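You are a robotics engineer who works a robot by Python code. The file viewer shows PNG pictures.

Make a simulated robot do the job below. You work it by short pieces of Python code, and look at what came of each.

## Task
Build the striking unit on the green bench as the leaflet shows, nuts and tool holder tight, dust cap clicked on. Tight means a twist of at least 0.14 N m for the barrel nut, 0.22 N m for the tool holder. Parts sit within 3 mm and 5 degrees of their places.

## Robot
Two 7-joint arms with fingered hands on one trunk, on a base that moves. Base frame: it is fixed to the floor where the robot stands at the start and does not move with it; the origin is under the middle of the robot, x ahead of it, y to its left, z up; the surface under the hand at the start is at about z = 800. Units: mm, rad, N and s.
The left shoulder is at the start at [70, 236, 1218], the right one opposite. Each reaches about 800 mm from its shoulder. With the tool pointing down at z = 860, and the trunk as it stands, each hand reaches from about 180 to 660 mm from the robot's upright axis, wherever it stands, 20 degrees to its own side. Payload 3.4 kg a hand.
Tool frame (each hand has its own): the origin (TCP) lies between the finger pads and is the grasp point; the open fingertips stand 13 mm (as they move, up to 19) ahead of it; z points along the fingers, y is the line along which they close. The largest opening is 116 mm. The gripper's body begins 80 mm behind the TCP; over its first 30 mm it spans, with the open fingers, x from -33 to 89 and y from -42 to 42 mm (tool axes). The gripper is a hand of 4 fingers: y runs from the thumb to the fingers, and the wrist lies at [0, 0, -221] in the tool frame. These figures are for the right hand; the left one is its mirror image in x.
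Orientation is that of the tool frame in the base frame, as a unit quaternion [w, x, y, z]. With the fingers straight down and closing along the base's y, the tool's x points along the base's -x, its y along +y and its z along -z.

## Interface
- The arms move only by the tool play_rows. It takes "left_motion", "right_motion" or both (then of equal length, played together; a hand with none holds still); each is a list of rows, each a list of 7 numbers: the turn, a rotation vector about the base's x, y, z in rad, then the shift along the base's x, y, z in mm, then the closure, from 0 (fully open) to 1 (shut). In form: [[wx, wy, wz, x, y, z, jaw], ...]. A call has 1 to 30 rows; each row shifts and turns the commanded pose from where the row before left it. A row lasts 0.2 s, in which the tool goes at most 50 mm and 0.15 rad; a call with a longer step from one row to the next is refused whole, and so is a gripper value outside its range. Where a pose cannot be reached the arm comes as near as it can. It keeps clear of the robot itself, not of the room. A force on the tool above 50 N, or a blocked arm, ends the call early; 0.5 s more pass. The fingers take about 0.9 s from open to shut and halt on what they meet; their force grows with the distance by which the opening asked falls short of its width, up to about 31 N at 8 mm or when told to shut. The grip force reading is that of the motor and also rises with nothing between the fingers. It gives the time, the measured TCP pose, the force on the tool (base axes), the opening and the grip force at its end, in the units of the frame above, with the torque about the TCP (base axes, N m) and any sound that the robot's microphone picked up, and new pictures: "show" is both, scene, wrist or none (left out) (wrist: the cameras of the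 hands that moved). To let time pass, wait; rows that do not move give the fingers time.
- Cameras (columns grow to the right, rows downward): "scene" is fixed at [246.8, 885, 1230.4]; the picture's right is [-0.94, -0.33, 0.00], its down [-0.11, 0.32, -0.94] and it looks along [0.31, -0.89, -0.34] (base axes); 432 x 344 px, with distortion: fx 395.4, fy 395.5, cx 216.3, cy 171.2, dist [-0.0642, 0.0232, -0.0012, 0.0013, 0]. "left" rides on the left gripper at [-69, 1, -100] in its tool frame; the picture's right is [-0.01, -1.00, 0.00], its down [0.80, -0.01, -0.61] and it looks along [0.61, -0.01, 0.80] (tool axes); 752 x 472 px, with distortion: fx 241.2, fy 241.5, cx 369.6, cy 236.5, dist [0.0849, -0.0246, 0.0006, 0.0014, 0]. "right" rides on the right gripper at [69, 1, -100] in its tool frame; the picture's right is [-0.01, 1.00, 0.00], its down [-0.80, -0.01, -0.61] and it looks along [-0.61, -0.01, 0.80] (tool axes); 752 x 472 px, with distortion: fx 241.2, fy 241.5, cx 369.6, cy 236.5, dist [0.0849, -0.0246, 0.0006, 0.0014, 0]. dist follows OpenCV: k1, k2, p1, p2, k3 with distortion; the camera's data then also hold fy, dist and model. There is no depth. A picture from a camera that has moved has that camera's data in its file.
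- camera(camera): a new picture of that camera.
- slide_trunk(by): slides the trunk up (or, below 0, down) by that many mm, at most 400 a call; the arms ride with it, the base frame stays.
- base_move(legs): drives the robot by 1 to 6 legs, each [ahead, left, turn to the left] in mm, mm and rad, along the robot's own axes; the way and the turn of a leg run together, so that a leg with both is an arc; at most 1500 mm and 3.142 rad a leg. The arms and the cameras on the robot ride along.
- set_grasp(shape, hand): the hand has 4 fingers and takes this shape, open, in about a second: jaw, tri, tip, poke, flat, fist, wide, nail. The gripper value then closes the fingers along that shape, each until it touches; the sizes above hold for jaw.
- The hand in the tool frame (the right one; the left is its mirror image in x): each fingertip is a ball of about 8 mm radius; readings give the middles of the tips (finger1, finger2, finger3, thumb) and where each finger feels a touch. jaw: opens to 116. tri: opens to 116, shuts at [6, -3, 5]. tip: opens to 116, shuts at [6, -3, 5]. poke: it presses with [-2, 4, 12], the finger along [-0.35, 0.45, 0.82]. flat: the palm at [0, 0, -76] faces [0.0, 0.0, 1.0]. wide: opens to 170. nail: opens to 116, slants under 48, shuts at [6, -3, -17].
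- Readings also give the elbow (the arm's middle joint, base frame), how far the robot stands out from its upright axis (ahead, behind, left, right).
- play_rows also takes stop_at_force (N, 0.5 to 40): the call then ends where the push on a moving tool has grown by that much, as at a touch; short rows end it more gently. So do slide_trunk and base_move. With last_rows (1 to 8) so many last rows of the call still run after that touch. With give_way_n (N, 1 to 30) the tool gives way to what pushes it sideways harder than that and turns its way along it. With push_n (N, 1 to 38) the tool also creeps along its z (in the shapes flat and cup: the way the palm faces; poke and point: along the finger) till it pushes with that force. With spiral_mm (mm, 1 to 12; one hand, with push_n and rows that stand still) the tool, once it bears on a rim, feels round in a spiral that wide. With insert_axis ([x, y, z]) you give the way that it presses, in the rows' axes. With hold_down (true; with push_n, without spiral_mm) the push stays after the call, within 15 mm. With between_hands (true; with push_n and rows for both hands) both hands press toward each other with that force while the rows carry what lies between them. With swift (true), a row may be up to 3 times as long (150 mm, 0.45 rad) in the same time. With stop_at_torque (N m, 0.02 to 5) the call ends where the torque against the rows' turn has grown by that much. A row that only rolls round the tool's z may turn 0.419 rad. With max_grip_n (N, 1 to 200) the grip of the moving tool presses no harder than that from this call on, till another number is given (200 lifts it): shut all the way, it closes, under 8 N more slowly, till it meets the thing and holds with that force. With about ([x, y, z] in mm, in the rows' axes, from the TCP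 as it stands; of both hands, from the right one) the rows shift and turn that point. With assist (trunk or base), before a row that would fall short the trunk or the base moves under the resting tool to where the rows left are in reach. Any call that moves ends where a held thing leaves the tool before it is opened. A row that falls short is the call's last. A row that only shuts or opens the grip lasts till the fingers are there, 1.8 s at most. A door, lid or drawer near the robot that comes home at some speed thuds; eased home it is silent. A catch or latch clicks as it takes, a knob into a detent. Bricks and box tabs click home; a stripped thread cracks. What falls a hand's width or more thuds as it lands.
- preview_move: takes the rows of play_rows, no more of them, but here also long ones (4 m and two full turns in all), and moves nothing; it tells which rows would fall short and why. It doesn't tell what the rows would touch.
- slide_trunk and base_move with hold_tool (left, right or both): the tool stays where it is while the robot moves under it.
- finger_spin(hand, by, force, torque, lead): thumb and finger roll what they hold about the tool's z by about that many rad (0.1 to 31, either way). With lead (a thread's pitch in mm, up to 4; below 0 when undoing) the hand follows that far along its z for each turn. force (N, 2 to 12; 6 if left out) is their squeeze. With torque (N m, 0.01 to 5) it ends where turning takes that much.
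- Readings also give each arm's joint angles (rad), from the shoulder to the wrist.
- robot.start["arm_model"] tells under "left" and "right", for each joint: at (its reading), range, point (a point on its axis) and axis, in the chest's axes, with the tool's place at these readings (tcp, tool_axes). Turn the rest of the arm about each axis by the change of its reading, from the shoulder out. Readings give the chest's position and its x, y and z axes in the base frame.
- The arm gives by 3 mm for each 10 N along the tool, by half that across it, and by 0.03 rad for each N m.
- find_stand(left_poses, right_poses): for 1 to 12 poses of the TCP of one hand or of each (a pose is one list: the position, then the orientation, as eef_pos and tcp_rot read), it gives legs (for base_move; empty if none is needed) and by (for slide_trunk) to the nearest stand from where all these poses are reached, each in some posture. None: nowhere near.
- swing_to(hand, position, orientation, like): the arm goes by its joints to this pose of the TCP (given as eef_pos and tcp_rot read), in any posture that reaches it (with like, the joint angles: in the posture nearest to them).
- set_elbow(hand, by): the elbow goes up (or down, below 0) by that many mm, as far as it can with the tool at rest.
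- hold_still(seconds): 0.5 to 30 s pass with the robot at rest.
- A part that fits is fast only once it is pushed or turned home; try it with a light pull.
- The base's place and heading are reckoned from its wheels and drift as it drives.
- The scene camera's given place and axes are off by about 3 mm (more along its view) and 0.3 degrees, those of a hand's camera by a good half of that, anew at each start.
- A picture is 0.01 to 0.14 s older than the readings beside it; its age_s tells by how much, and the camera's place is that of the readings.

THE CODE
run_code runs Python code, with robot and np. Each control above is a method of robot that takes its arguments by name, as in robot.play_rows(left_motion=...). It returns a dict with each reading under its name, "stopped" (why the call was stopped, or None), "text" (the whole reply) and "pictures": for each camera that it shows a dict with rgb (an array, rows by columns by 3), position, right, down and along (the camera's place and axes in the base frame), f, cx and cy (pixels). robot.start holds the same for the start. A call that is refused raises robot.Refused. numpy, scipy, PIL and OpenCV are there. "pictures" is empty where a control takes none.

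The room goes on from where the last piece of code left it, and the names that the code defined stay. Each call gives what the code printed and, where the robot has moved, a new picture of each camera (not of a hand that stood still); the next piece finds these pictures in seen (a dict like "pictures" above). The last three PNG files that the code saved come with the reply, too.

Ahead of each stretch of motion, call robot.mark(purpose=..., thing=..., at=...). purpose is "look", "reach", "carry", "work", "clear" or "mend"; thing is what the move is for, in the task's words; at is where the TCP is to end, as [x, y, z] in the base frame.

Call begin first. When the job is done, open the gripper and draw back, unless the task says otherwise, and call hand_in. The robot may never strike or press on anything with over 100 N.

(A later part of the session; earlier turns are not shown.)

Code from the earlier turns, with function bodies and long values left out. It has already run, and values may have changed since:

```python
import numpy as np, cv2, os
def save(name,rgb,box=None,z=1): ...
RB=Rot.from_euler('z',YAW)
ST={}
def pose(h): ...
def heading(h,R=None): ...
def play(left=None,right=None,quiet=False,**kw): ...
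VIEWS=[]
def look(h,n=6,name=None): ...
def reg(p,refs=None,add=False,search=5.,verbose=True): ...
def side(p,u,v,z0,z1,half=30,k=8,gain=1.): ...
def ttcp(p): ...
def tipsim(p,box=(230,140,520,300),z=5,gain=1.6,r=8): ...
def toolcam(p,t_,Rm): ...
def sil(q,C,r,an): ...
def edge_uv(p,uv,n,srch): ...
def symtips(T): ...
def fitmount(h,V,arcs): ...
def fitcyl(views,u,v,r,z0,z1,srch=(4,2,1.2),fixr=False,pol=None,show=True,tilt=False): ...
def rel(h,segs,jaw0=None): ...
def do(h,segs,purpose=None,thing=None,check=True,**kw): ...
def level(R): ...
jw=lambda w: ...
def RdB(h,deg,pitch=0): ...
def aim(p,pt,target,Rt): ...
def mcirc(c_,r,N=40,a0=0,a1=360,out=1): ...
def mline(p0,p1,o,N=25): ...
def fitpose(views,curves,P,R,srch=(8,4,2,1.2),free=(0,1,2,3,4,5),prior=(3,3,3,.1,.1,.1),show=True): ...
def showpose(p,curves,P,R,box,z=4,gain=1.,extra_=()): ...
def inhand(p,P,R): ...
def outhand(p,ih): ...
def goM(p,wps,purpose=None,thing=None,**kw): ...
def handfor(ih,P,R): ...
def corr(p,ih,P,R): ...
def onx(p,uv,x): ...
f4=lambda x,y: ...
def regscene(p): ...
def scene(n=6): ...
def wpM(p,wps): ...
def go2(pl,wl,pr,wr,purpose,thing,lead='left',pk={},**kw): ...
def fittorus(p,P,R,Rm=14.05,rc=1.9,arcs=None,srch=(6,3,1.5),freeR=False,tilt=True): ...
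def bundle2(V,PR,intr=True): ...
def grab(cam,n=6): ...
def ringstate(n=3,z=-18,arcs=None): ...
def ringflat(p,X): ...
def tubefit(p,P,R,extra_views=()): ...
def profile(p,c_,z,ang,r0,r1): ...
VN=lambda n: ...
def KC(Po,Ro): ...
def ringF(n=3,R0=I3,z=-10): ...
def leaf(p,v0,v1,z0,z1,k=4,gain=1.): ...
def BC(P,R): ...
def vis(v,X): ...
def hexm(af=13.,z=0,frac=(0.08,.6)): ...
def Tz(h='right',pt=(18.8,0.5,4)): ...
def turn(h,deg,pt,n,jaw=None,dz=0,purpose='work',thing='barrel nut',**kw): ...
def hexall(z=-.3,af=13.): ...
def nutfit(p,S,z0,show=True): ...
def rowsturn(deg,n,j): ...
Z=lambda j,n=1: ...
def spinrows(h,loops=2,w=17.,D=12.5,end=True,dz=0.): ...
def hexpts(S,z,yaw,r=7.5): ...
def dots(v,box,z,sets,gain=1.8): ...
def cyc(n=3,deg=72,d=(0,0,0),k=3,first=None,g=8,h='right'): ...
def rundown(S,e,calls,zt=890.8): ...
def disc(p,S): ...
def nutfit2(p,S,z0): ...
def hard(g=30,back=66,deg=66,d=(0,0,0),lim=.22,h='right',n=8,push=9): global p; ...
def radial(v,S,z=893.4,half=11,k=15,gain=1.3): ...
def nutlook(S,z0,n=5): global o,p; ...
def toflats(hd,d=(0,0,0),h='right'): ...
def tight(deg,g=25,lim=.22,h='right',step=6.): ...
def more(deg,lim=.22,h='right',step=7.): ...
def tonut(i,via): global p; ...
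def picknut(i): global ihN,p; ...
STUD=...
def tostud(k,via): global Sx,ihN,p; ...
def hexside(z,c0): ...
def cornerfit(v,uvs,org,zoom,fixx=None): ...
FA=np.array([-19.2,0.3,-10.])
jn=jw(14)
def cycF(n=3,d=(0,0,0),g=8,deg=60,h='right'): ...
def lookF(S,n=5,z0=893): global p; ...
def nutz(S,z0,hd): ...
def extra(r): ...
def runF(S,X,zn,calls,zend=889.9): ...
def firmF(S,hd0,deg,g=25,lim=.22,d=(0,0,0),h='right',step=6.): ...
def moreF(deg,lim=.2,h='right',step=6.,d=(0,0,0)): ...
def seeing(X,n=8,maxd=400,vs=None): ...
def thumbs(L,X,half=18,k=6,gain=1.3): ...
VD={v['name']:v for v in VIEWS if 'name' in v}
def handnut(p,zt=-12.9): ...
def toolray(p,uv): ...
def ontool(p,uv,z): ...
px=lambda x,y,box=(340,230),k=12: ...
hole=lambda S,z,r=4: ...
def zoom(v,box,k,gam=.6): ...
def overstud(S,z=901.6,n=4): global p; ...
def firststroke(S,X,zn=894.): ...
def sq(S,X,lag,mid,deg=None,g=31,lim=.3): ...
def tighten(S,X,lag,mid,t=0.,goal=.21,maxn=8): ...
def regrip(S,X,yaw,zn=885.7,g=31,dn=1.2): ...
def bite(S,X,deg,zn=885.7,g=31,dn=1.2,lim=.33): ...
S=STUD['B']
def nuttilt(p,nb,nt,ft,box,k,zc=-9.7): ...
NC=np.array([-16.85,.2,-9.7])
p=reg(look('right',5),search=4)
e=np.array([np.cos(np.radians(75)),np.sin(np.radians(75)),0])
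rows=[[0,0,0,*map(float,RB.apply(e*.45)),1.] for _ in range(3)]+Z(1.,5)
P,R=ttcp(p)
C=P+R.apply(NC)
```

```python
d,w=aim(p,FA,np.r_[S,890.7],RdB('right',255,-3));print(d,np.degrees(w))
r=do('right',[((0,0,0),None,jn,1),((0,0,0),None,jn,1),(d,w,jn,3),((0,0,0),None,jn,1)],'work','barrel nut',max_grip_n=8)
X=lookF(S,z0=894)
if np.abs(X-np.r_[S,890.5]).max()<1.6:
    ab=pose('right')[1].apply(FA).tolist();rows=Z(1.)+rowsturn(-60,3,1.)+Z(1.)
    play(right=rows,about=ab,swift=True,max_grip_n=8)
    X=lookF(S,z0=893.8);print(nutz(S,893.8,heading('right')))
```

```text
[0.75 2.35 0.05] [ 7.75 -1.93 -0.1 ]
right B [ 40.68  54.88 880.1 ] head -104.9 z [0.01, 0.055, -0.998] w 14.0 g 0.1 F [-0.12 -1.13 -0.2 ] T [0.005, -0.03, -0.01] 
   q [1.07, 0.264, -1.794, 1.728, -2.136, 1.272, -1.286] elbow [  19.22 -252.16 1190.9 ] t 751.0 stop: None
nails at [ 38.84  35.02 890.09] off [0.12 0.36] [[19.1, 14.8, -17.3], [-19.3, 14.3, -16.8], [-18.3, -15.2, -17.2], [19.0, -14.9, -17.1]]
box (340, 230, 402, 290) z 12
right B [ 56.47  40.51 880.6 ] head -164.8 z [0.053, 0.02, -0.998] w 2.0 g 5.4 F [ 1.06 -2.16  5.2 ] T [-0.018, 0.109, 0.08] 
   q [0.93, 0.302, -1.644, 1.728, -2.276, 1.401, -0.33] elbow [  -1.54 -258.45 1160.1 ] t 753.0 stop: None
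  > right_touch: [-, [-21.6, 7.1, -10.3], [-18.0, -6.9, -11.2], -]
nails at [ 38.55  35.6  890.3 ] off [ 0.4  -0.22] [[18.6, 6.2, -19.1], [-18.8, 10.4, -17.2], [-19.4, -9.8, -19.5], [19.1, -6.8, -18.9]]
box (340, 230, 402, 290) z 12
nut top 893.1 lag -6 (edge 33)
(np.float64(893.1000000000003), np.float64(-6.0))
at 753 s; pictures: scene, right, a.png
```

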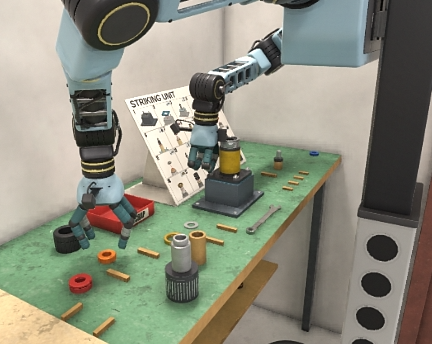

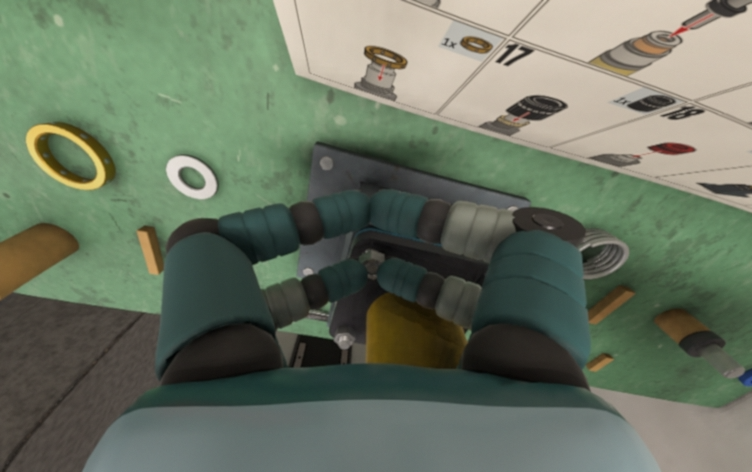

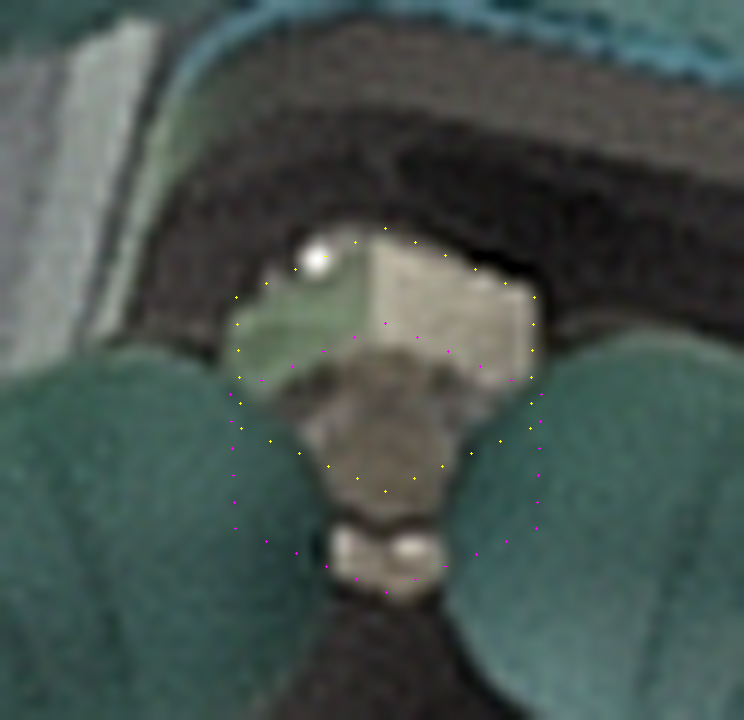

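```python
X,zn=runF(S,X,893.9,5)
print(X,zn)
```

```text
right B [ 56.13  42.59 881.2 ] head -165.2 z [0.054, 0.014, -0.998] w 0.3 g 7.9 F [-0.93  1.98  3.8 ] T [-0.014, 0.089, -0.02] 
   q [0.949, 0.3, -1.658, 1.733, -2.262, 1.403, -0.311] elbow [   0.47 -259.03 1166.7 ] t 763.4 stop: None
  > right_touch: [-, [-20.0, 8.3, -8.6], [-19.9, -5.9, -8.5], -]
Tz 0.023
nails at [ 38.29  36.17 891.42] off [ 0.66 -0.79] [[19.5, 5.6, -18.0], [-18.6, 12.0, -16.0], [-18.7, -8.9, -16.6], [19.4, -6.0, -19.0]]
box (340, 230, 402, 290) z 12
nut top 892.6 lag 18 (edge 28)
right B [ 57.57  40.59 879.5 ] head -165.1 z [0.055, 0.02, -0.998] w 0.6 g 8.3 F [ 1.35 -2.11  4.3 ] T [-0.026, 0.097, 0.08] 
   q [0.955, 0.304, -1.667, 1.731, -2.26, 1.388, -0.311] elbow [   1.83 -258.   1165.3 ] t 773.9 stop: None
  > right_touch: [-, [-21.1, 6.6, -10.0], [-20.3, -8.3, -11.4], -]
Tz 0.033
nails at [ 39.17  34.69 889.59] off [-0.22  0.69] [[18.9, 6.5, -18.9], [-19.3, 9.9, -18.0], [-19.1, -10.9, -19.1], [19.4, -6.0, -19.0]]
box (340, 230, 402, 290) z 12
nut top 892.4 lag 12 (edge 30)
right B [ 58.27  39.39 879.  ] head -164.6 z [0.054, 0.016, -0.998] w 1.1 g 5.1 F [-0.23 -3.58  4.7 ] T [-0.026, 0.097, 0.07] 
   q [0.963, 0.295, -1.676, 1.723, -2.253, 1.386, -0.314] elbow [   2.96 -258.73 1168.  ] t 784.1 stop: None
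  > right_touch: [-, [-21.2, 6.8, -11.1], [-19.4, -6.8, -11.6], -]
Tz 0.003
nails at [ 39.83  35.38 888.8 ] off [-0.88 -0.  ] [[18.4, 6.2, -18.3], [-19.3, 9.9, -18.0], [-19.5, -10.5, -19.1], [18.7, -7.2, -17.7]]
box (340, 230, 402, 290) z 12
nut top 892.2 lag 8 (edge 30)
right B [ 57.63  40.2  878.  ] head -164.8 z [0.055, 0.02, -0.998] w 1.1 g 8.1 F [-0.23 -2.97  3.1 ] T [-0.034, 0.025, 0.1] 
   q [0.983, 0.298, -1.698, 1.73, -2.241, 1.365, -0.3] elbow [   7.13 -260.09 1171.7 ] t 795.1 stop: None
  > right_touch: [-, [-21.1, 7.0, -10.1], [-20.0, -6.3, -9.9], -]
Tz 0.045
nails at [ 38.62  35.17 888.64] off [0.33 0.21] [[18.4, 5.7, -19.4], [-19.1, 10.8, -18.4], [-19.3, -11.4, -18.3], [19.3, -6.6, -19.2]]
box (340, 230, 402, 290) z 12
nut top 891.9 lag 22 (edge 28)
right B [ 56.45  40.   877.3 ] head -165.1 z [0.053, 0.02, -0.998] w 0.8 g 8.6 F [ 0.24 -2.09  5.2 ] T [0.004, 0.102, 0.05] 
   q [0.997, 0.295, -1.716, 1.728, -2.229, 1.358, -0.286] elbow [   8.76 -258.3  1175.1 ] t 805.4 stop: None
  > right_touch: [-, [-21.3, 6.7, -10.1], [-19.1, -7.4, -11.6], -]
Tz 0.009
nails at [ 38.18  35.22 888.11] off [0.77 0.16] [[18.4, 5.7, -19.4], [-18.3, 10.1, -18.3], [-18.5, -10.2, -18.2], [19.3, -6.6, -19.2]]
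box (340, 230, 402, 290) z 12
nut top 891.5 lag 14 (edge 29)
[ 38.18  35.22 888.11] 891.425000000001
at 805 s; pictures: scene, a.png
```

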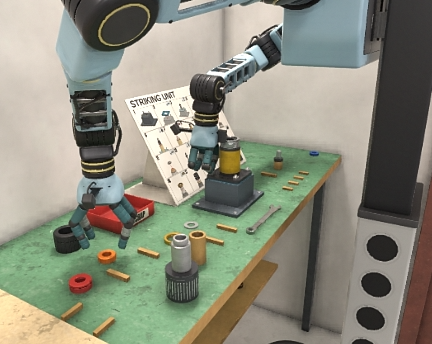

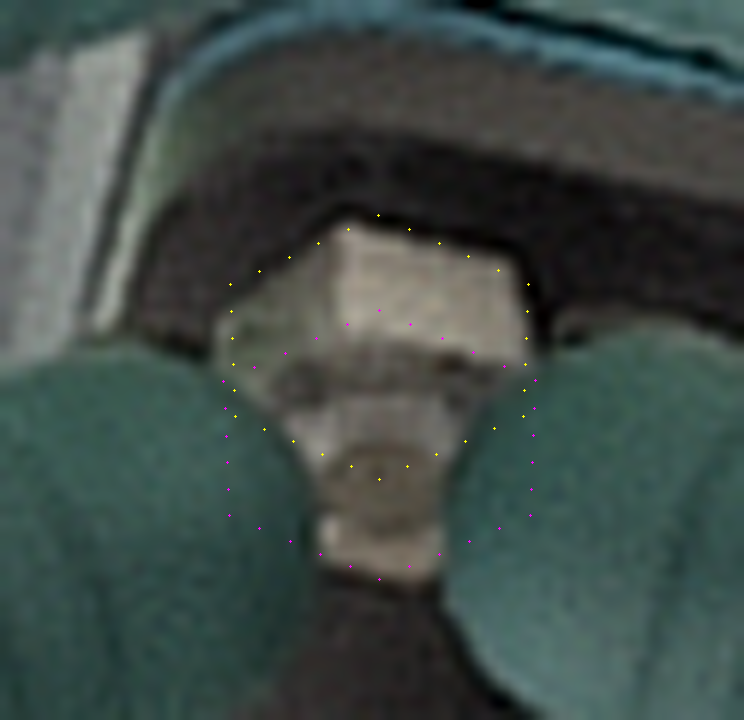

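```python
X,zn=runF(S,X,zn,5,zend=889.6)
print(X,zn)
```

```text
right B [ 59.53  39.08 878.7 ] head -164.9 z [0.052, 0.017, -0.999] w 0.9 g 8.2 F [-0.2  -3.17  7.  ] T [-0.019, 0.118, 0.1] 
   q [1.011, 0.291, -1.726, 1.719, -2.215, 1.347, -0.288] elbow [  10.6  -256.49 1179.2 ] t 815.9 stop: None
  > right_touch: [-, [-18.8, 6.1, -10.6], [-18.3, -6.9, -9.6], -]
Tz 0.041
nails at [ 40.11  34.61 888.31] off [-1.16  0.77] [[18.4, 5.7, -19.4], [-18.6, 9.8, -18.5], [-18.5, -10.2, -18.2], [19.3, -6.6, -19.2]]
box (340, 230, 402, 290) z 12
nut top 891.1 lag -2 (edge 25)
right B [ 55.17  41.01 876.4 ] head -165.1 z [0.055, 0.018, -0.998] w 1.7 g 7.8 F [ 1.24 -1.42  3.  ] T [0.032, 0.056, -0.01] 
   q [1.011, 0.291, -1.735, 1.73, -2.224, 1.344, -0.271] elbow [  10.6  -256.49 1179.2 ] t 826.5 stop: None
  > right_touch: [-, [-18.1, 8.7, -11.0], [-20.2, -5.7, -10.2], -]
Tz -0.044
nails at [ 37.12  36.2  887.2 ] off [ 1.83 -0.82] [[18.4, 5.7, -19.4], [-19.0, 12.3, -18.2], [-18.9, -9.3, -17.8], [19.3, -6.6, -19.2]]
box (340, 230, 402, 290) z 12
nut top 890.6 lag -15 (edge 22)
right B [ 58.1   41.08 875.2 ] head -164.8 z [0.052, 0.015, -0.999] w 0.5 g 7.6 F [ 0.89 -3.6   3.6 ] T [-0.006, 0.1, 0.1] 
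   q [1.018, 0.286, -1.738, 1.714, -2.211, 1.337, -0.284] elbow [  11.38 -255.65 1179.1 ] t 836.7 stop: None
  > right_touch: [-, [-22.9, 7.1, -10.5], [-18.0, -5.5, -10.2], -]
Tz 0.027
nails at [ 39.56  35.62 886.86] off [-0.61 -0.24] [[18.4, 5.7, -19.4], [-19.5, 10.1, -18.0], [-18.7, -9.6, -18.5], [19.3, -6.6, -19.2]]
box (340, 230, 402, 290) z 12
nut top 890.1 lag 4 (edge 19)
right B [ 58.16  40.69 874.7 ] head -165.0 z [0.053, 0.02, -0.998] w 0.6 g 8.5 F [ 1.75 -2.05  5.3 ] T [-0.04, 0.125, 0.09] 
   q [1.021, 0.288, -1.745, 1.716, -2.211, 1.332, -0.278] elbow [   8.89 -257.17 1180.  ] t 847.4 stop: None
  > right_touch: [-, [-22.4, 7.2, -9.1], [-20.2, -6.6, -9.3], -]
Tz 0.042
nails at [ 39.59  35.29 886.25] off [-0.64  0.09] [[18.4, 5.7, -19.4], [-19.2, 10.1, -16.6], [-19.4, -11.0, -18.2], [19.3, -6.6, -19.2]]
box (340, 230, 402, 290) z 12
nut top 889.6 lag 19 (edge 17)
right B [ 55.94  40.02 876.4 ] head -165.1 z [0.055, 0.02, -0.998] w 0.0 g 7.6 F [1.43 0.54 3.  ] T [-0.049, 0.114, 0.07] 
   q [1.028, 0.291, -1.754, 1.726, -2.211, 1.326, -0.267] elbow [  11.13 -256.   1177.6 ] t 857.7 stop: None
  > right_touch: [-, [-22.8, 5.9, -9.3], [-18.1, -6.2, -9.5], -]
Tz 0.072
nails at [ 38.4   35.08 886.85] off [0.56 0.3 ] [[19.2, 4.3, -20.0], [-19.2, 10.1, -16.6], [-19.2, -9.5, -18.5], [18.7, -5.5, -18.8]]
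box (340, 230, 402, 290) z 12
nut top 889.2 lag 3 (edge 17)
[ 38.4   35.08 886.85] 889.200000000002
at 858 s; pictures: scene, a.png
```

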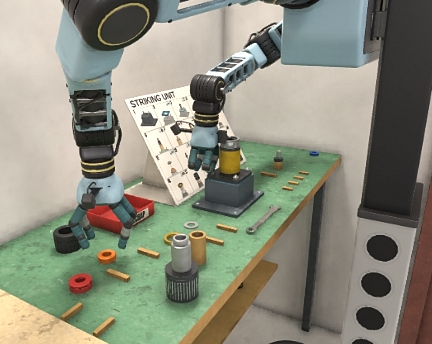

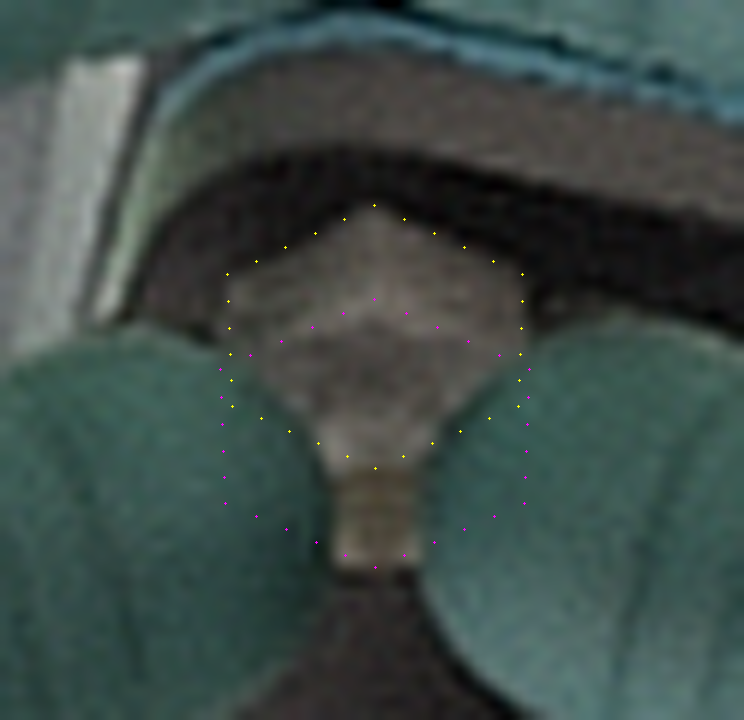

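```python
X,lag=regrip(S,X,257)
t,X,lag=bite(S,X,62,zn=885.7,lim=.2)
```

```text
nails at [ 39.49  35.57 885.23] off [-0.54 -0.19] [[19.6, 15.4, -16.8], [-19.9, 14.9, -17.3], [-18.6, -14.1, -17.3], [19.6, -14.7, -17.2]]
box (340, 230, 402, 290) z 12
nut top 889.2 lag -1 (edge 13)
F [-0.1  -0.02 -0.1 ]
right B [ 50.32  50.36 876.3 ] head -132.4 z [0.032, 0.038, -0.999] w 0.0 g 30.8 F [-1.78 -0.9   2.1 ] T [-0.015, 0.028, -0.07] 
   q [1.108, 0.251, -1.836, 1.707, -2.124, 1.25, -0.798] elbow [  22.39 -249.22 1198.  ] t 863.4 stop: stopped in row 12 (right hand): the torque grew by the amount asked; the commanded pose is now the measured one
  > right_touch: [-, [-19.9, 7.5, -9.5], [-16.9, -6.1, -8.9], -]
  > stopped in row 12 (right hand): the torque grew by the amount asked; the commanded pose is now the measured one
Tz -0.055
nails at [ 38.92  35.61 886.83] off [ 0.03 -0.23] [[19.2, 4.1, -20.1], [-19.2, 9.5, -16.5], [-18.7, -9.0, -16.8], [19.0, -4.6, -19.9]]
box (340, 230, 402, 290) z 12
nut top 889.2 lag -2 (edge 18)
at 863 s; pictures: scene, right, a.png
```

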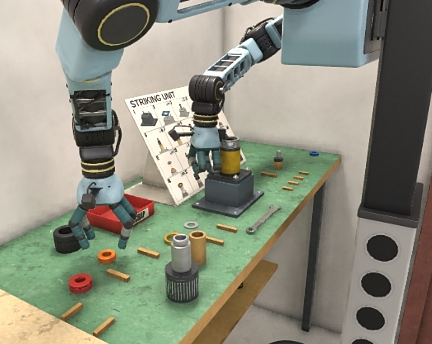

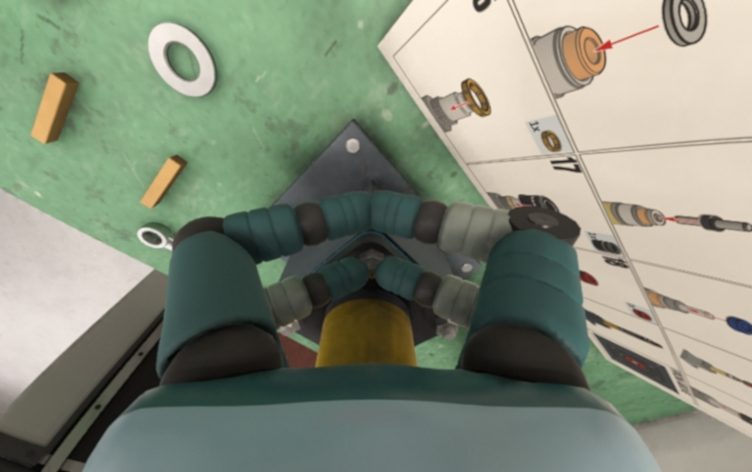

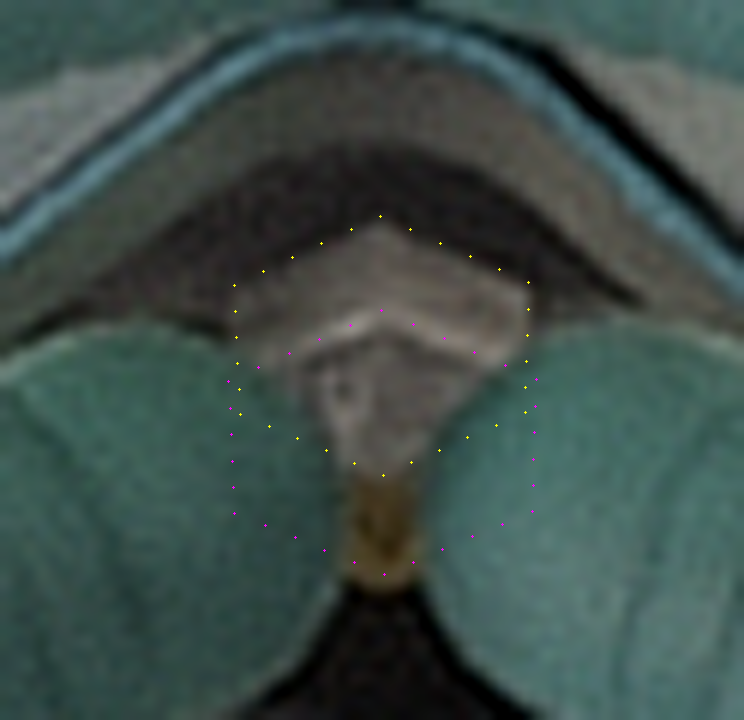

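```python
t=moreF(12,lim=.35,d=(0,0,-1.6));X=lookF(S,z0=889);z2,lag=nutz(S,889,heading('right'))
for i in range(2):
    if t>=.2 or lag>12 or heading('right')%360<200: break
    t=moreF(10,lim=.35);X=lookF(S,z0=889);z2,lag=nutz(S,889,heading('right'))
```

```text
right B [ 53.73  46.15 876.3 ] head -143.5 z [0.037, 0.024, -0.999] w 0.0 g 31.0 F [ 1.13 -1.34  2.8 ] T [-0.043, 0.013, 0.23] 
   q [1.086, 0.257, -1.81, 1.703, -2.145, 1.279, -0.618] elbow [  20.4  -248.83 1195.1 ] t 865.2 stop: stopped in row 5 (right hand): the torque grew by the amount asked; the commanded pose is now the measured one
  > right_touch: [-, [-22.8, 6.4, -9.2], [-18.7, -5.2, -8.8], -]
  > stopped in row 5 (right hand): the torque grew by the amount asked; the commanded pose is now the measured one
Tz 0.196
nails at [ 39.04  35.74 887.09] off [-0.08 -0.36] [[19.2, 4.1, -20.1], [-19.2, 9.5, -16.5], [-18.7, -9.0, -16.8], [19.0, -4.6, -19.9]]
box (340, 230, 402, 290) z 12
nut top 889.1 lag 3 (edge 18)
right B [ 56.31  45.25 877.  ] head -153.5 z [0.048, 0.022, -0.999] w 0.0 g 30.8 F [ 1.99 -0.39  3.  ] T [-0.039, 0.054, 0.27] 
   q [1.065, 0.267, -1.785, 1.707, -2.171, 1.304, -0.454] elbow [  19.47 -250.6  1186.4 ] t 866.4 stop: None
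  > right_touch: [-, [-23.1, 8.5, -8.1], [-20.6, -6.8, -7.6], -]
Tz 0.245
nails at [ 40.    36.33 887.79] off [-1.05 -0.95] [[19.2, 4.1, -20.1], [-18.6, 9.6, -15.7], [-18.7, -9.0, -16.8], [19.0, -4.6, -19.9]]
box (340, 230, 402, 290) z 12
nut top 889.2 lag 14 (edge 15)
at 866 s; pictures: scene, right, a.png
```

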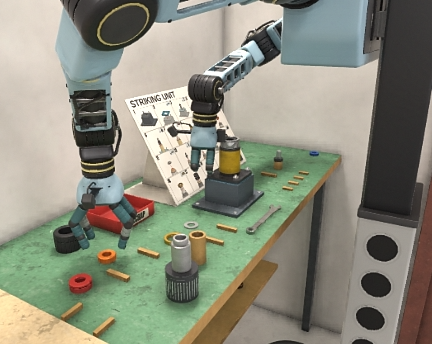

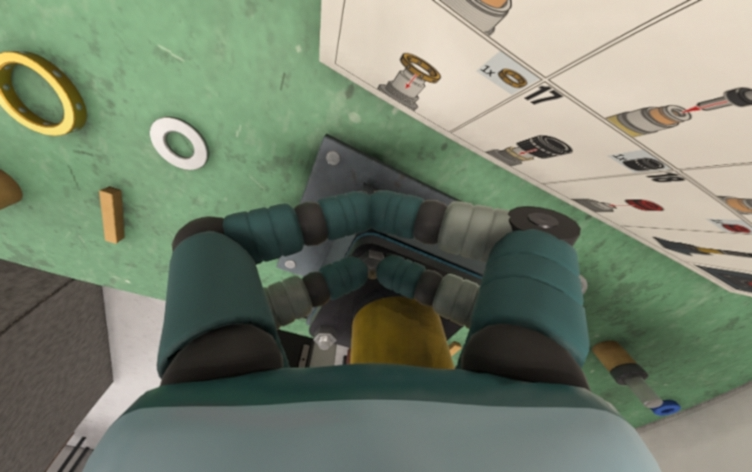

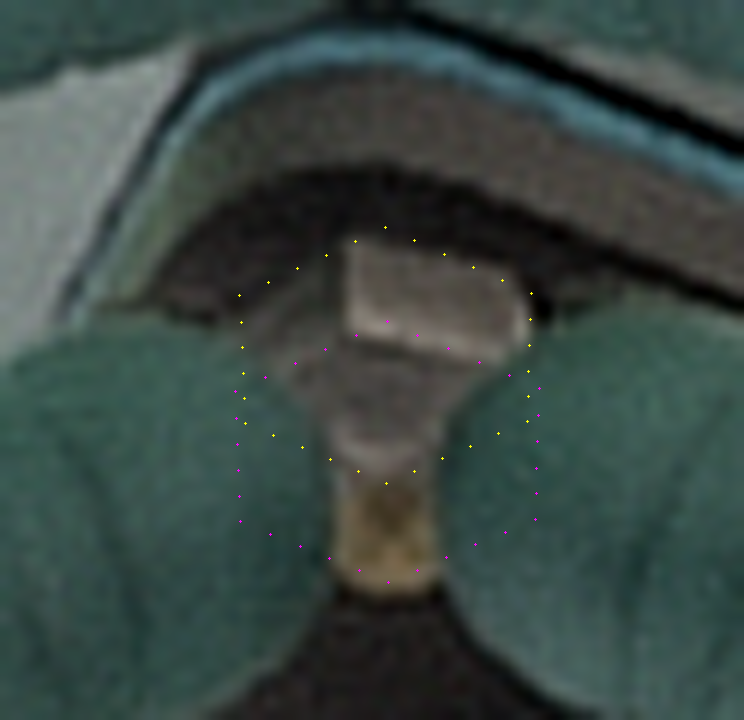

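```python
robot.mark(purpose='clear',thing='barrel nut',at=pose('right')[0].tolist())
play(right=Z(jn,2),max_grip_n=8,quiet=True)
p=reg(look('right',3),search=4,verbose=False);P,R=ttcp(p)
S=STUD['C'];out=np.array([np.cos(np.radians(135)),np.sin(np.radians(135))])
R1=RdB('right',348,-3);Ph=np.r_[S+4*out,899]-R1.apply(FA);print(Ph)
arc=lambda ph,r=78,z=893:[4+r*np.cos(np.radians(ph)),r*np.sin(np.radians(ph)),z]
wps=[(P+[4,4,14],R,jn),(arc(62),RdB('right',238,-3)),(arc(92),RdB('right',275,-3)),(arc(120),RdB('right',312,-3)),(Ph,R1)]
r=goM(p,wps,'reach','barrel nut',pk=dict(step=30,smooth=8))
p=reg(look('right',5),search=6);X=lookF(S,z0=889.2);print(nutz(S,889.2,heading('right')))
```

```text
[-53.2   42.36 890.02]
right B [-53.91  41.54 889.3 ] head -11.8 z [-0.052, 0.007, -0.999] w 13.5 g 0.0 F [-0.56 -0.29 -0.5 ] T [-0.023, 0.017, -0.01] 
   q [1.372, 0.112, -2.157, 1.97, -1.986, 1.084, -2.499] elbow [  47.57 -215.07 1250.7 ] t 872.3 stop: None
right244 reg n 613 corr [-0.48  0.47 -0.64] [-1.61 -1.3  -3.76] med 0.3
nails at [-31.64  38.22 899.31] off [ 0.6  -2.49] [[18.1, 14.6, -18.3], [-19.7, 16.1, -18.2], [-19.0, -14.7, -17.0], [19.9, -14.9, -16.8]]
box (340, 230, 402, 290) z 12
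nut top 889.3 lag 0 (edge 7)
(np.float64(889.3000000000005), np.float64(0.0))
at 872 s; pictures: scene, right, a.png
```

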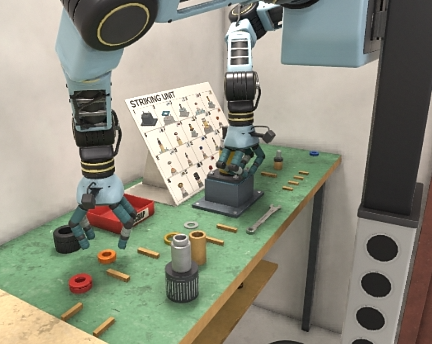

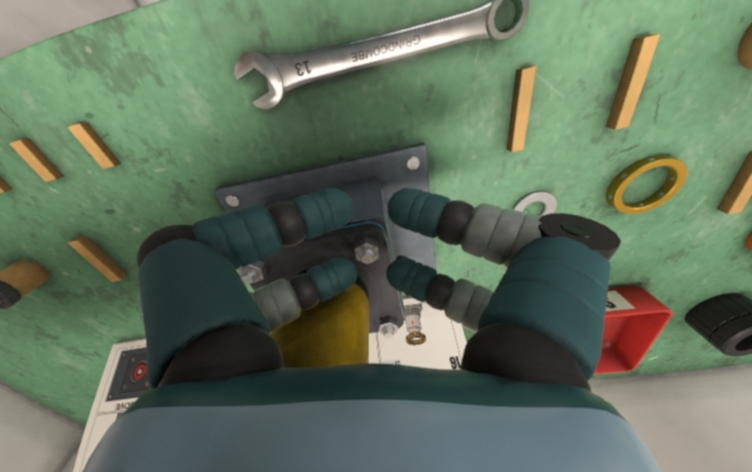

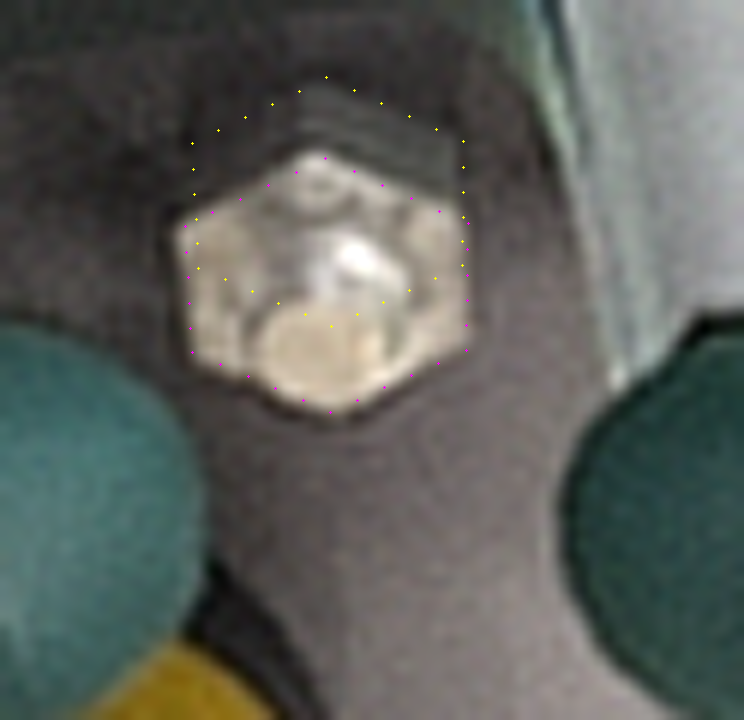

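```python
d,w=aim(p,FA,np.r_[S+[0,-.2],886.0],RdB('right',350,-3));print(d,np.degrees(w))
r=do('right',[((d[0],d[1],-4),w,jw(17.5),2),((0,0,d[2]+4),None,None,3),((0,0,0),None,None,1)],'reach','barrel nut')
X=lookF(S,z0=889.2);print(nutz(S,889.2,heading('right')))
```

```text
[  0.48  -3.36 -13.31] [ 0.   -0.    1.97]
right B [-52.51  37.92 875.9 ] head -10.2 z [-0.052, 0.004, -0.999] w 17.4 g 0.1 F [ 0.05  0.31 -0.3 ] T [0.008, 0.011, 0.0] 
   q [1.353, 0.106, -2.185, 1.941, -2.004, 1.059, -2.532] elbow [  50.06 -210.41 1249.  ] t 873.8 stop: None
nails at [-31.02  35.47 885.82] off [-0.03  0.27] [[18.3, 16.4, -18.3], [-19.7, 17.1, -18.0], [-18.5, -17.3, -16.8], [18.8, -17.9, -17.3]]
box (340, 230, 402, 290) z 12
nut top 889.2 lag 2 (edge 11)
(np.float64(889.2000000000005), np.float64(2.0))
at 874 s; pictures: scene, right, a.png
```

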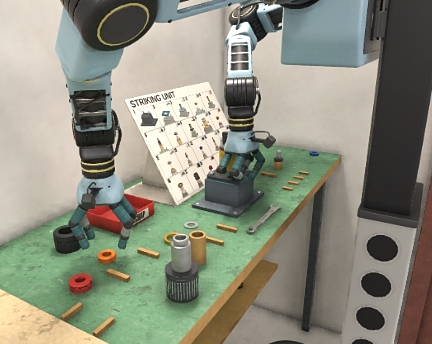

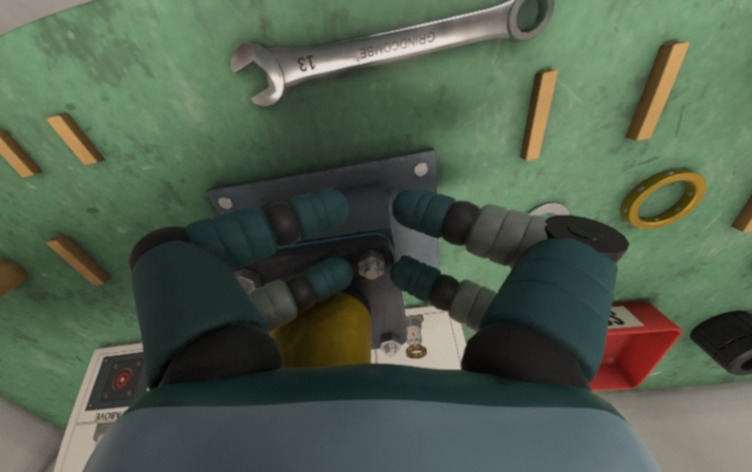

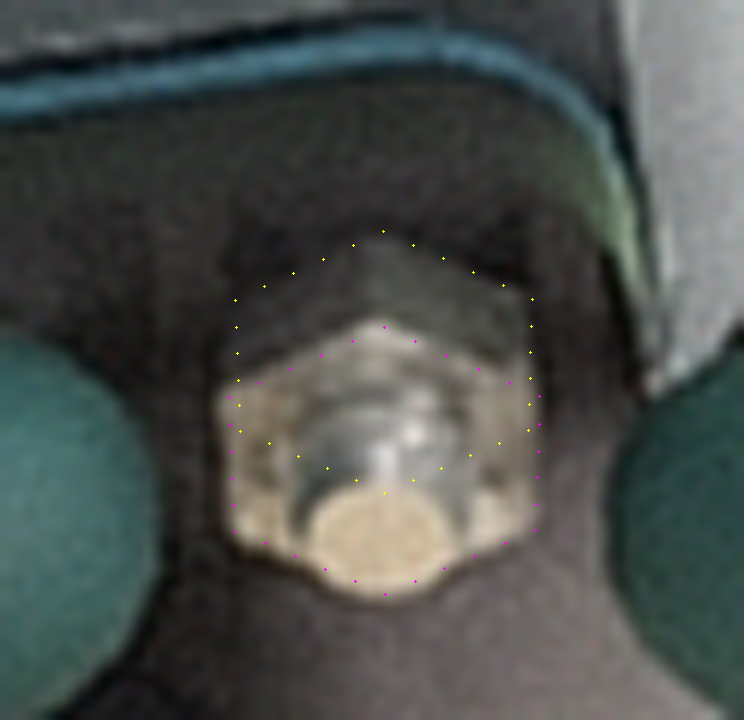

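```python
robot.mark(purpose='work',thing='barrel nut',at=pose('right')[0].tolist())
t,X,lag=bite(S,np.r_[S,885.7],16,zn=885.7,dn=1.5,lim=.4)
for i in range(4):
    if t>=.2 or lag>12 or heading('right')%360<292 or ST['stopped']: break
    t=moreF(10 if t>.05 else 16,lim=.4);X=lookF(S,z0=889);z2,lag=nutz(S,889,heading('right'))
```

```text
right B [-51.63  43.13 876.5 ] head -25.7 z [-0.041, 0.022, -0.999] w 0.2 g 26.1 F [1.51 1.97 7.2 ] T [-0.134, -0.113, 0.12] 
   q [1.314, 0.127, -2.149, 1.941, -2.044, 1.091, -2.271] elbow [  47.99 -217.03 1240.3 ] t 877.3 stop: None
  > right_touch: [-, [-22.4, 7.1, -9.3], [-17.1, -5.6, -9.2], -]
Tz 0.073
nails at [-31.2   35.44 887.07] off [0.15 0.29] [[18.5, 5.0, -18.9], [-18.5, 10.7, -17.3], [-18.5, -8.5, -16.7], [18.5, -4.8, -18.7]]
box (340, 230, 402, 290) z 12
nut top 889.0 lag -1 (edge 13)
right B [-50.05  45.91 876.6 ] head -35.5 z [-0.04, 0.024, -0.999] w 0.2 g 31.0 F [1.22 3.13 7.8 ] T [-0.071, -0.123, 0.18] 
   q [1.288, 0.138, -2.126, 1.932, -2.058, 1.112, -2.115] elbow [  41.3 -217.6 1234.5] t 878.7 stop: None
  > right_touch: [-, [-21.7, 7.1, -9.3], [-16.9, -5.3, -8.8], -]
Tz 0.116
nails at [-31.18  35.49 887.12] off [0.13 0.25] [[18.9, 5.1, -20.4], [-18.5, 10.7, -17.3], [-18.5, -8.5, -16.7], [18.5, -4.8, -18.7]]
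box (340, 230, 402, 290) z 12
nut top 889.0 lag 0 (edge 14)
right B [-48.39  49.42 876.6 ] head -45.5 z [-0.032, 0.036, -0.999] w 0.2 g 30.8 F [-0.09  1.81  7.1 ] T [-0.112, -0.119, 0.25] 
   q [1.248, 0.161, -2.089, 1.925, -2.087, 1.143, -1.965] elbow [  39.08 -227.07 1225.4 ] t 880.0 stop: None
  > right_touch: [-, [-22.4, 6.8, -9.5], [-16.9, -5.9, -9.4], -]
Tz 0.226
nails at [-31.18  35.51 887.12] off [0.13 0.22] [[18.9, 5.1, -20.4], [-18.5, 10.7, -17.3], [-18.5, -8.5, -16.7], [18.5, -4.8, -18.7]]
box (340, 230, 402, 290) z 12
nut top 889.0 lag 0 (edge 15)
at 880 s; pictures: scene, right, a.png
```

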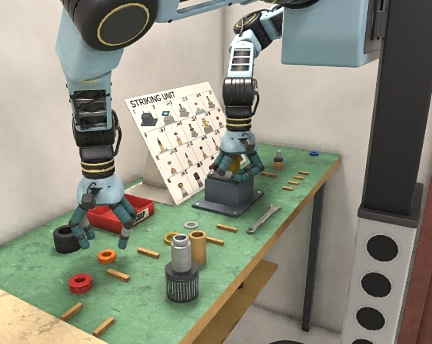

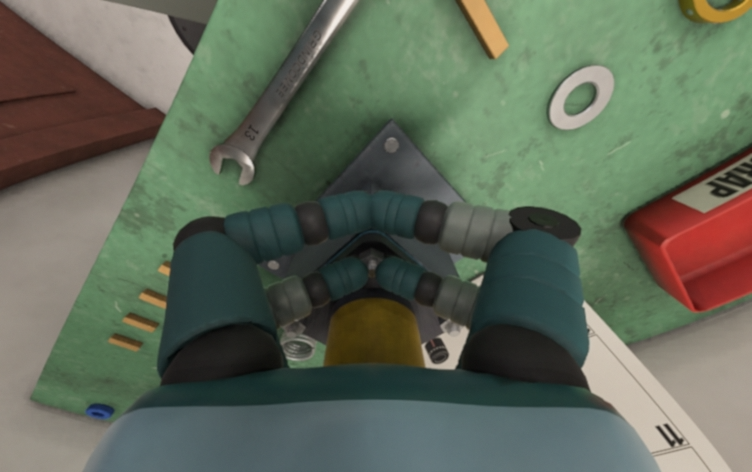

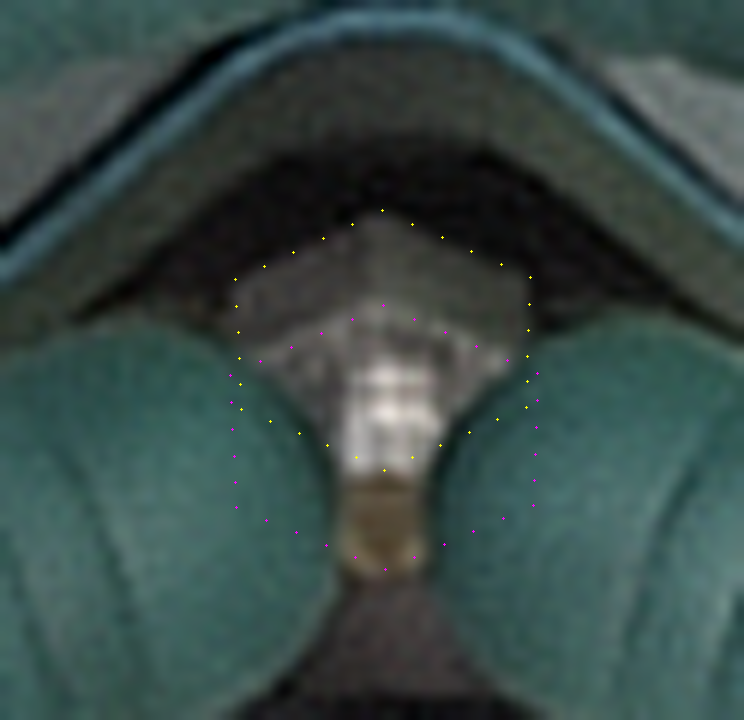

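```python
t=moreF(7,lim=.4);X=lookF(S,z0=889);print(nutz(S,889,heading('right')))
# the anvil, from the close views taken at the nuts
for nm in ('right215','right218','right186'):
    v=[q for q in VIEWS if q.get('name')==nm][0];globals()['v_'+nm]=v
save('b.png',np.hstack([side(v,-17.3,-309.1,795,880,half=25,k=8,gain=1.3) for v in (v_right215,VD['right152'],VD['right104'])]))
```

```text
right B [-46.    50.92 875.1 ] head -52.4 z [-0.027, 0.041, -0.999] w 0.2 g 31.2 F [0.78 2.05 6.7 ] T [-0.093, -0.116, 0.32] 
   q [1.229, 0.169, -2.072, 1.925, -2.107, 1.155, -1.854] elbow [  35.99 -229.29 1223.7 ] t 881.3 stop: None
  > right_touch: [-, [-22.7, 7.0, -8.8], [-17.1, -5.7, -9.3], -]
Tz 0.283
nails at [-31.19  35.51 887.16] off [0.15 0.22] [[18.9, 5.1, -20.4], [-18.5, 10.7, -17.3], [-18.5, -8.5, -16.7], [18.5, -4.8, -18.7]]
box (340, 230, 402, 290) z 12
nut top 889.1 lag 3 (edge 16)
(np.float64(889.1000000000005), np.float64(3.0))
at 881 s; pictures: scene, right, a.png, b.png
```

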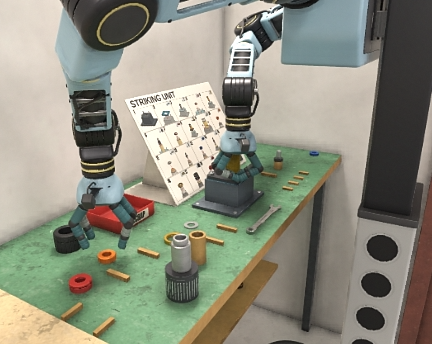

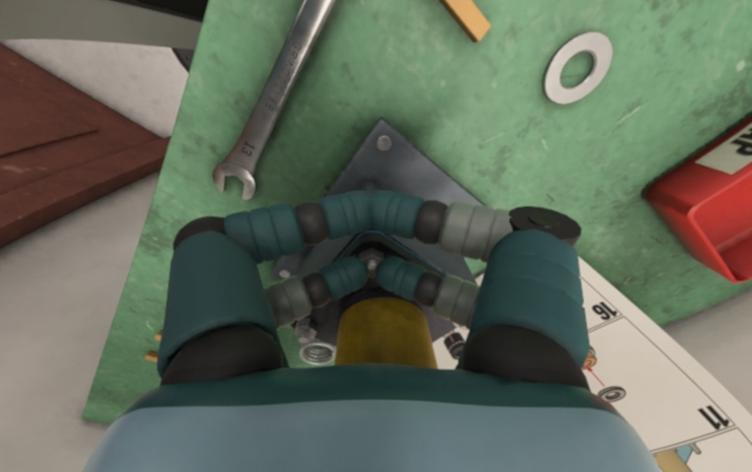

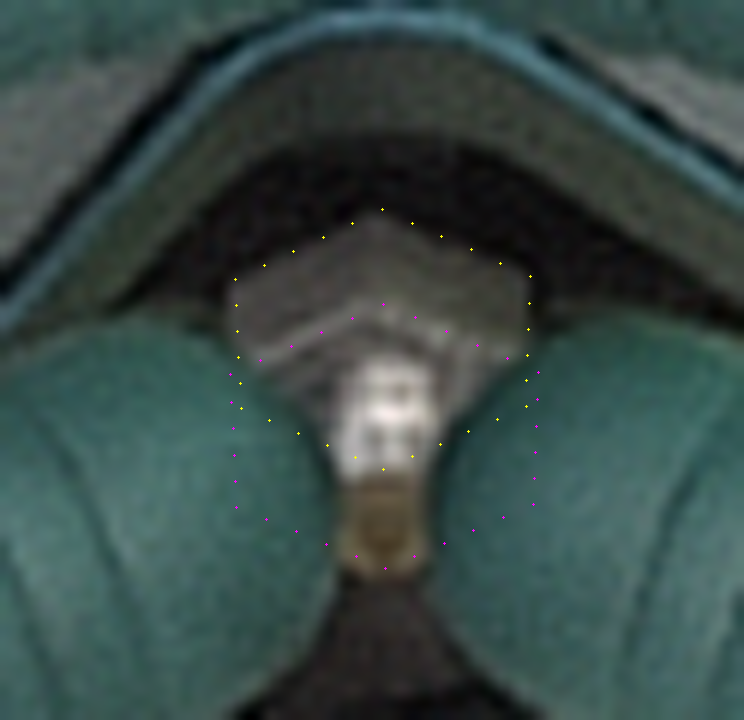

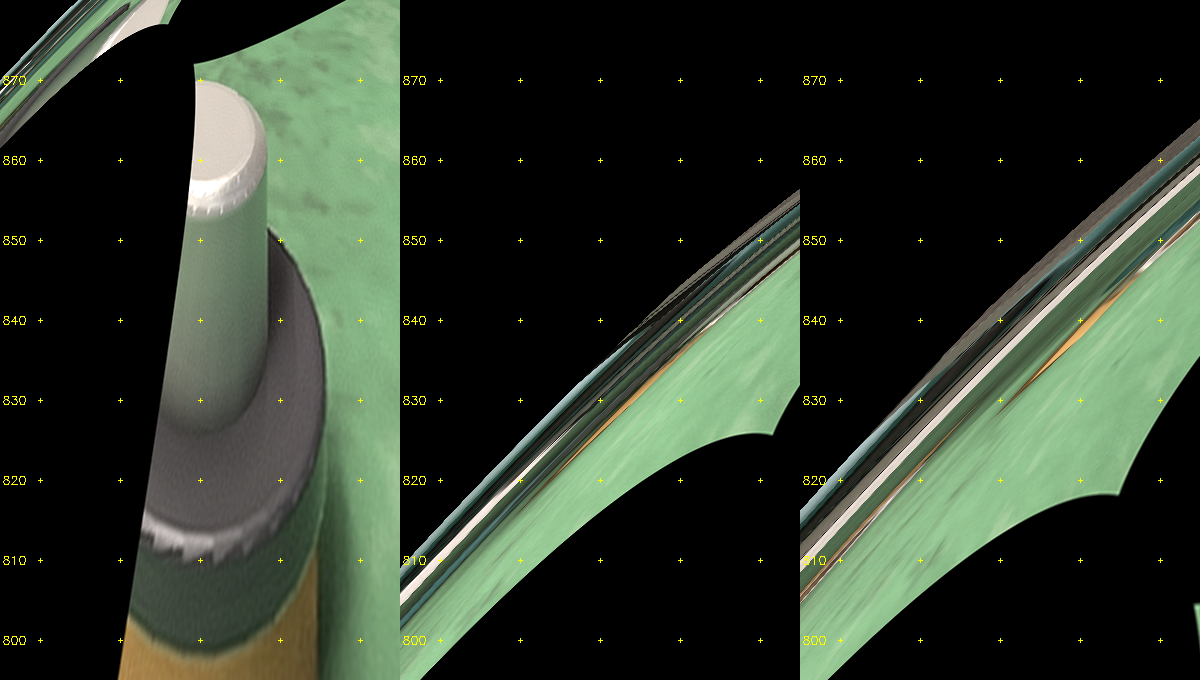

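```python
VD={v['name']:v for v in VIEWS if 'name' in v}
L=seeing(np.r_[-17.3,-309.1,850],40,maxd=330);print([l[:3] for l in L])
sel=[l for l in L][:40:2][:12]
ims=[]
for d_,nm,uv,v in sel:
    im=side(v,-17.3,-309.1,795,880,half=22,k=4.5,gain=1.3);cv2.putText(im,nm,(30,12),0,.45,(255,0,255),1);ims.append(im)
while len(ims)%6: ims.append(ims[0]*0)
save('a.png',np.vstack([np.hstack(ims[i:i+6]) for i in range(0,len(ims),6)]))
save('b.png',leaf(VD['right223'] if 'right223' in VD else p,-120,92,804,960,k=5,gain=1.2))
```

```text
[(87, 'right39', [44, 72]), (92, 'right218', [675, 20]), (92, 'right221', [675, 17]), (96, 'R28', [668, 105]), (112, 'R21', [595, 75]), (113, 'R26', [593, 78]), (239, 'right56', [529, 358]), (245, 'right57', [519, 338]), (251, 'right93', [447, 336]), (251, 'right94', [447, 337]), (255, 'R4', [488, 56]), (256, 'R9', [488, 55]), (260, 'R55', [501, 302]), (279, 'R3', [408, 63]), (281, 'right213', [603, 339]), (281, 'right214', [621, 348]), (283, 'right154', [357, 314]), (283, 'right155', [357, 314]), (283, 'right156', [357, 314]), (285, 'right92', [433, 283]), (292, 'right163', [490, 178]), (319, 'right95', [425, 256]), (329, 'right87', [322, 154])]
at 881 s; pictures: a.png, b.png
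```

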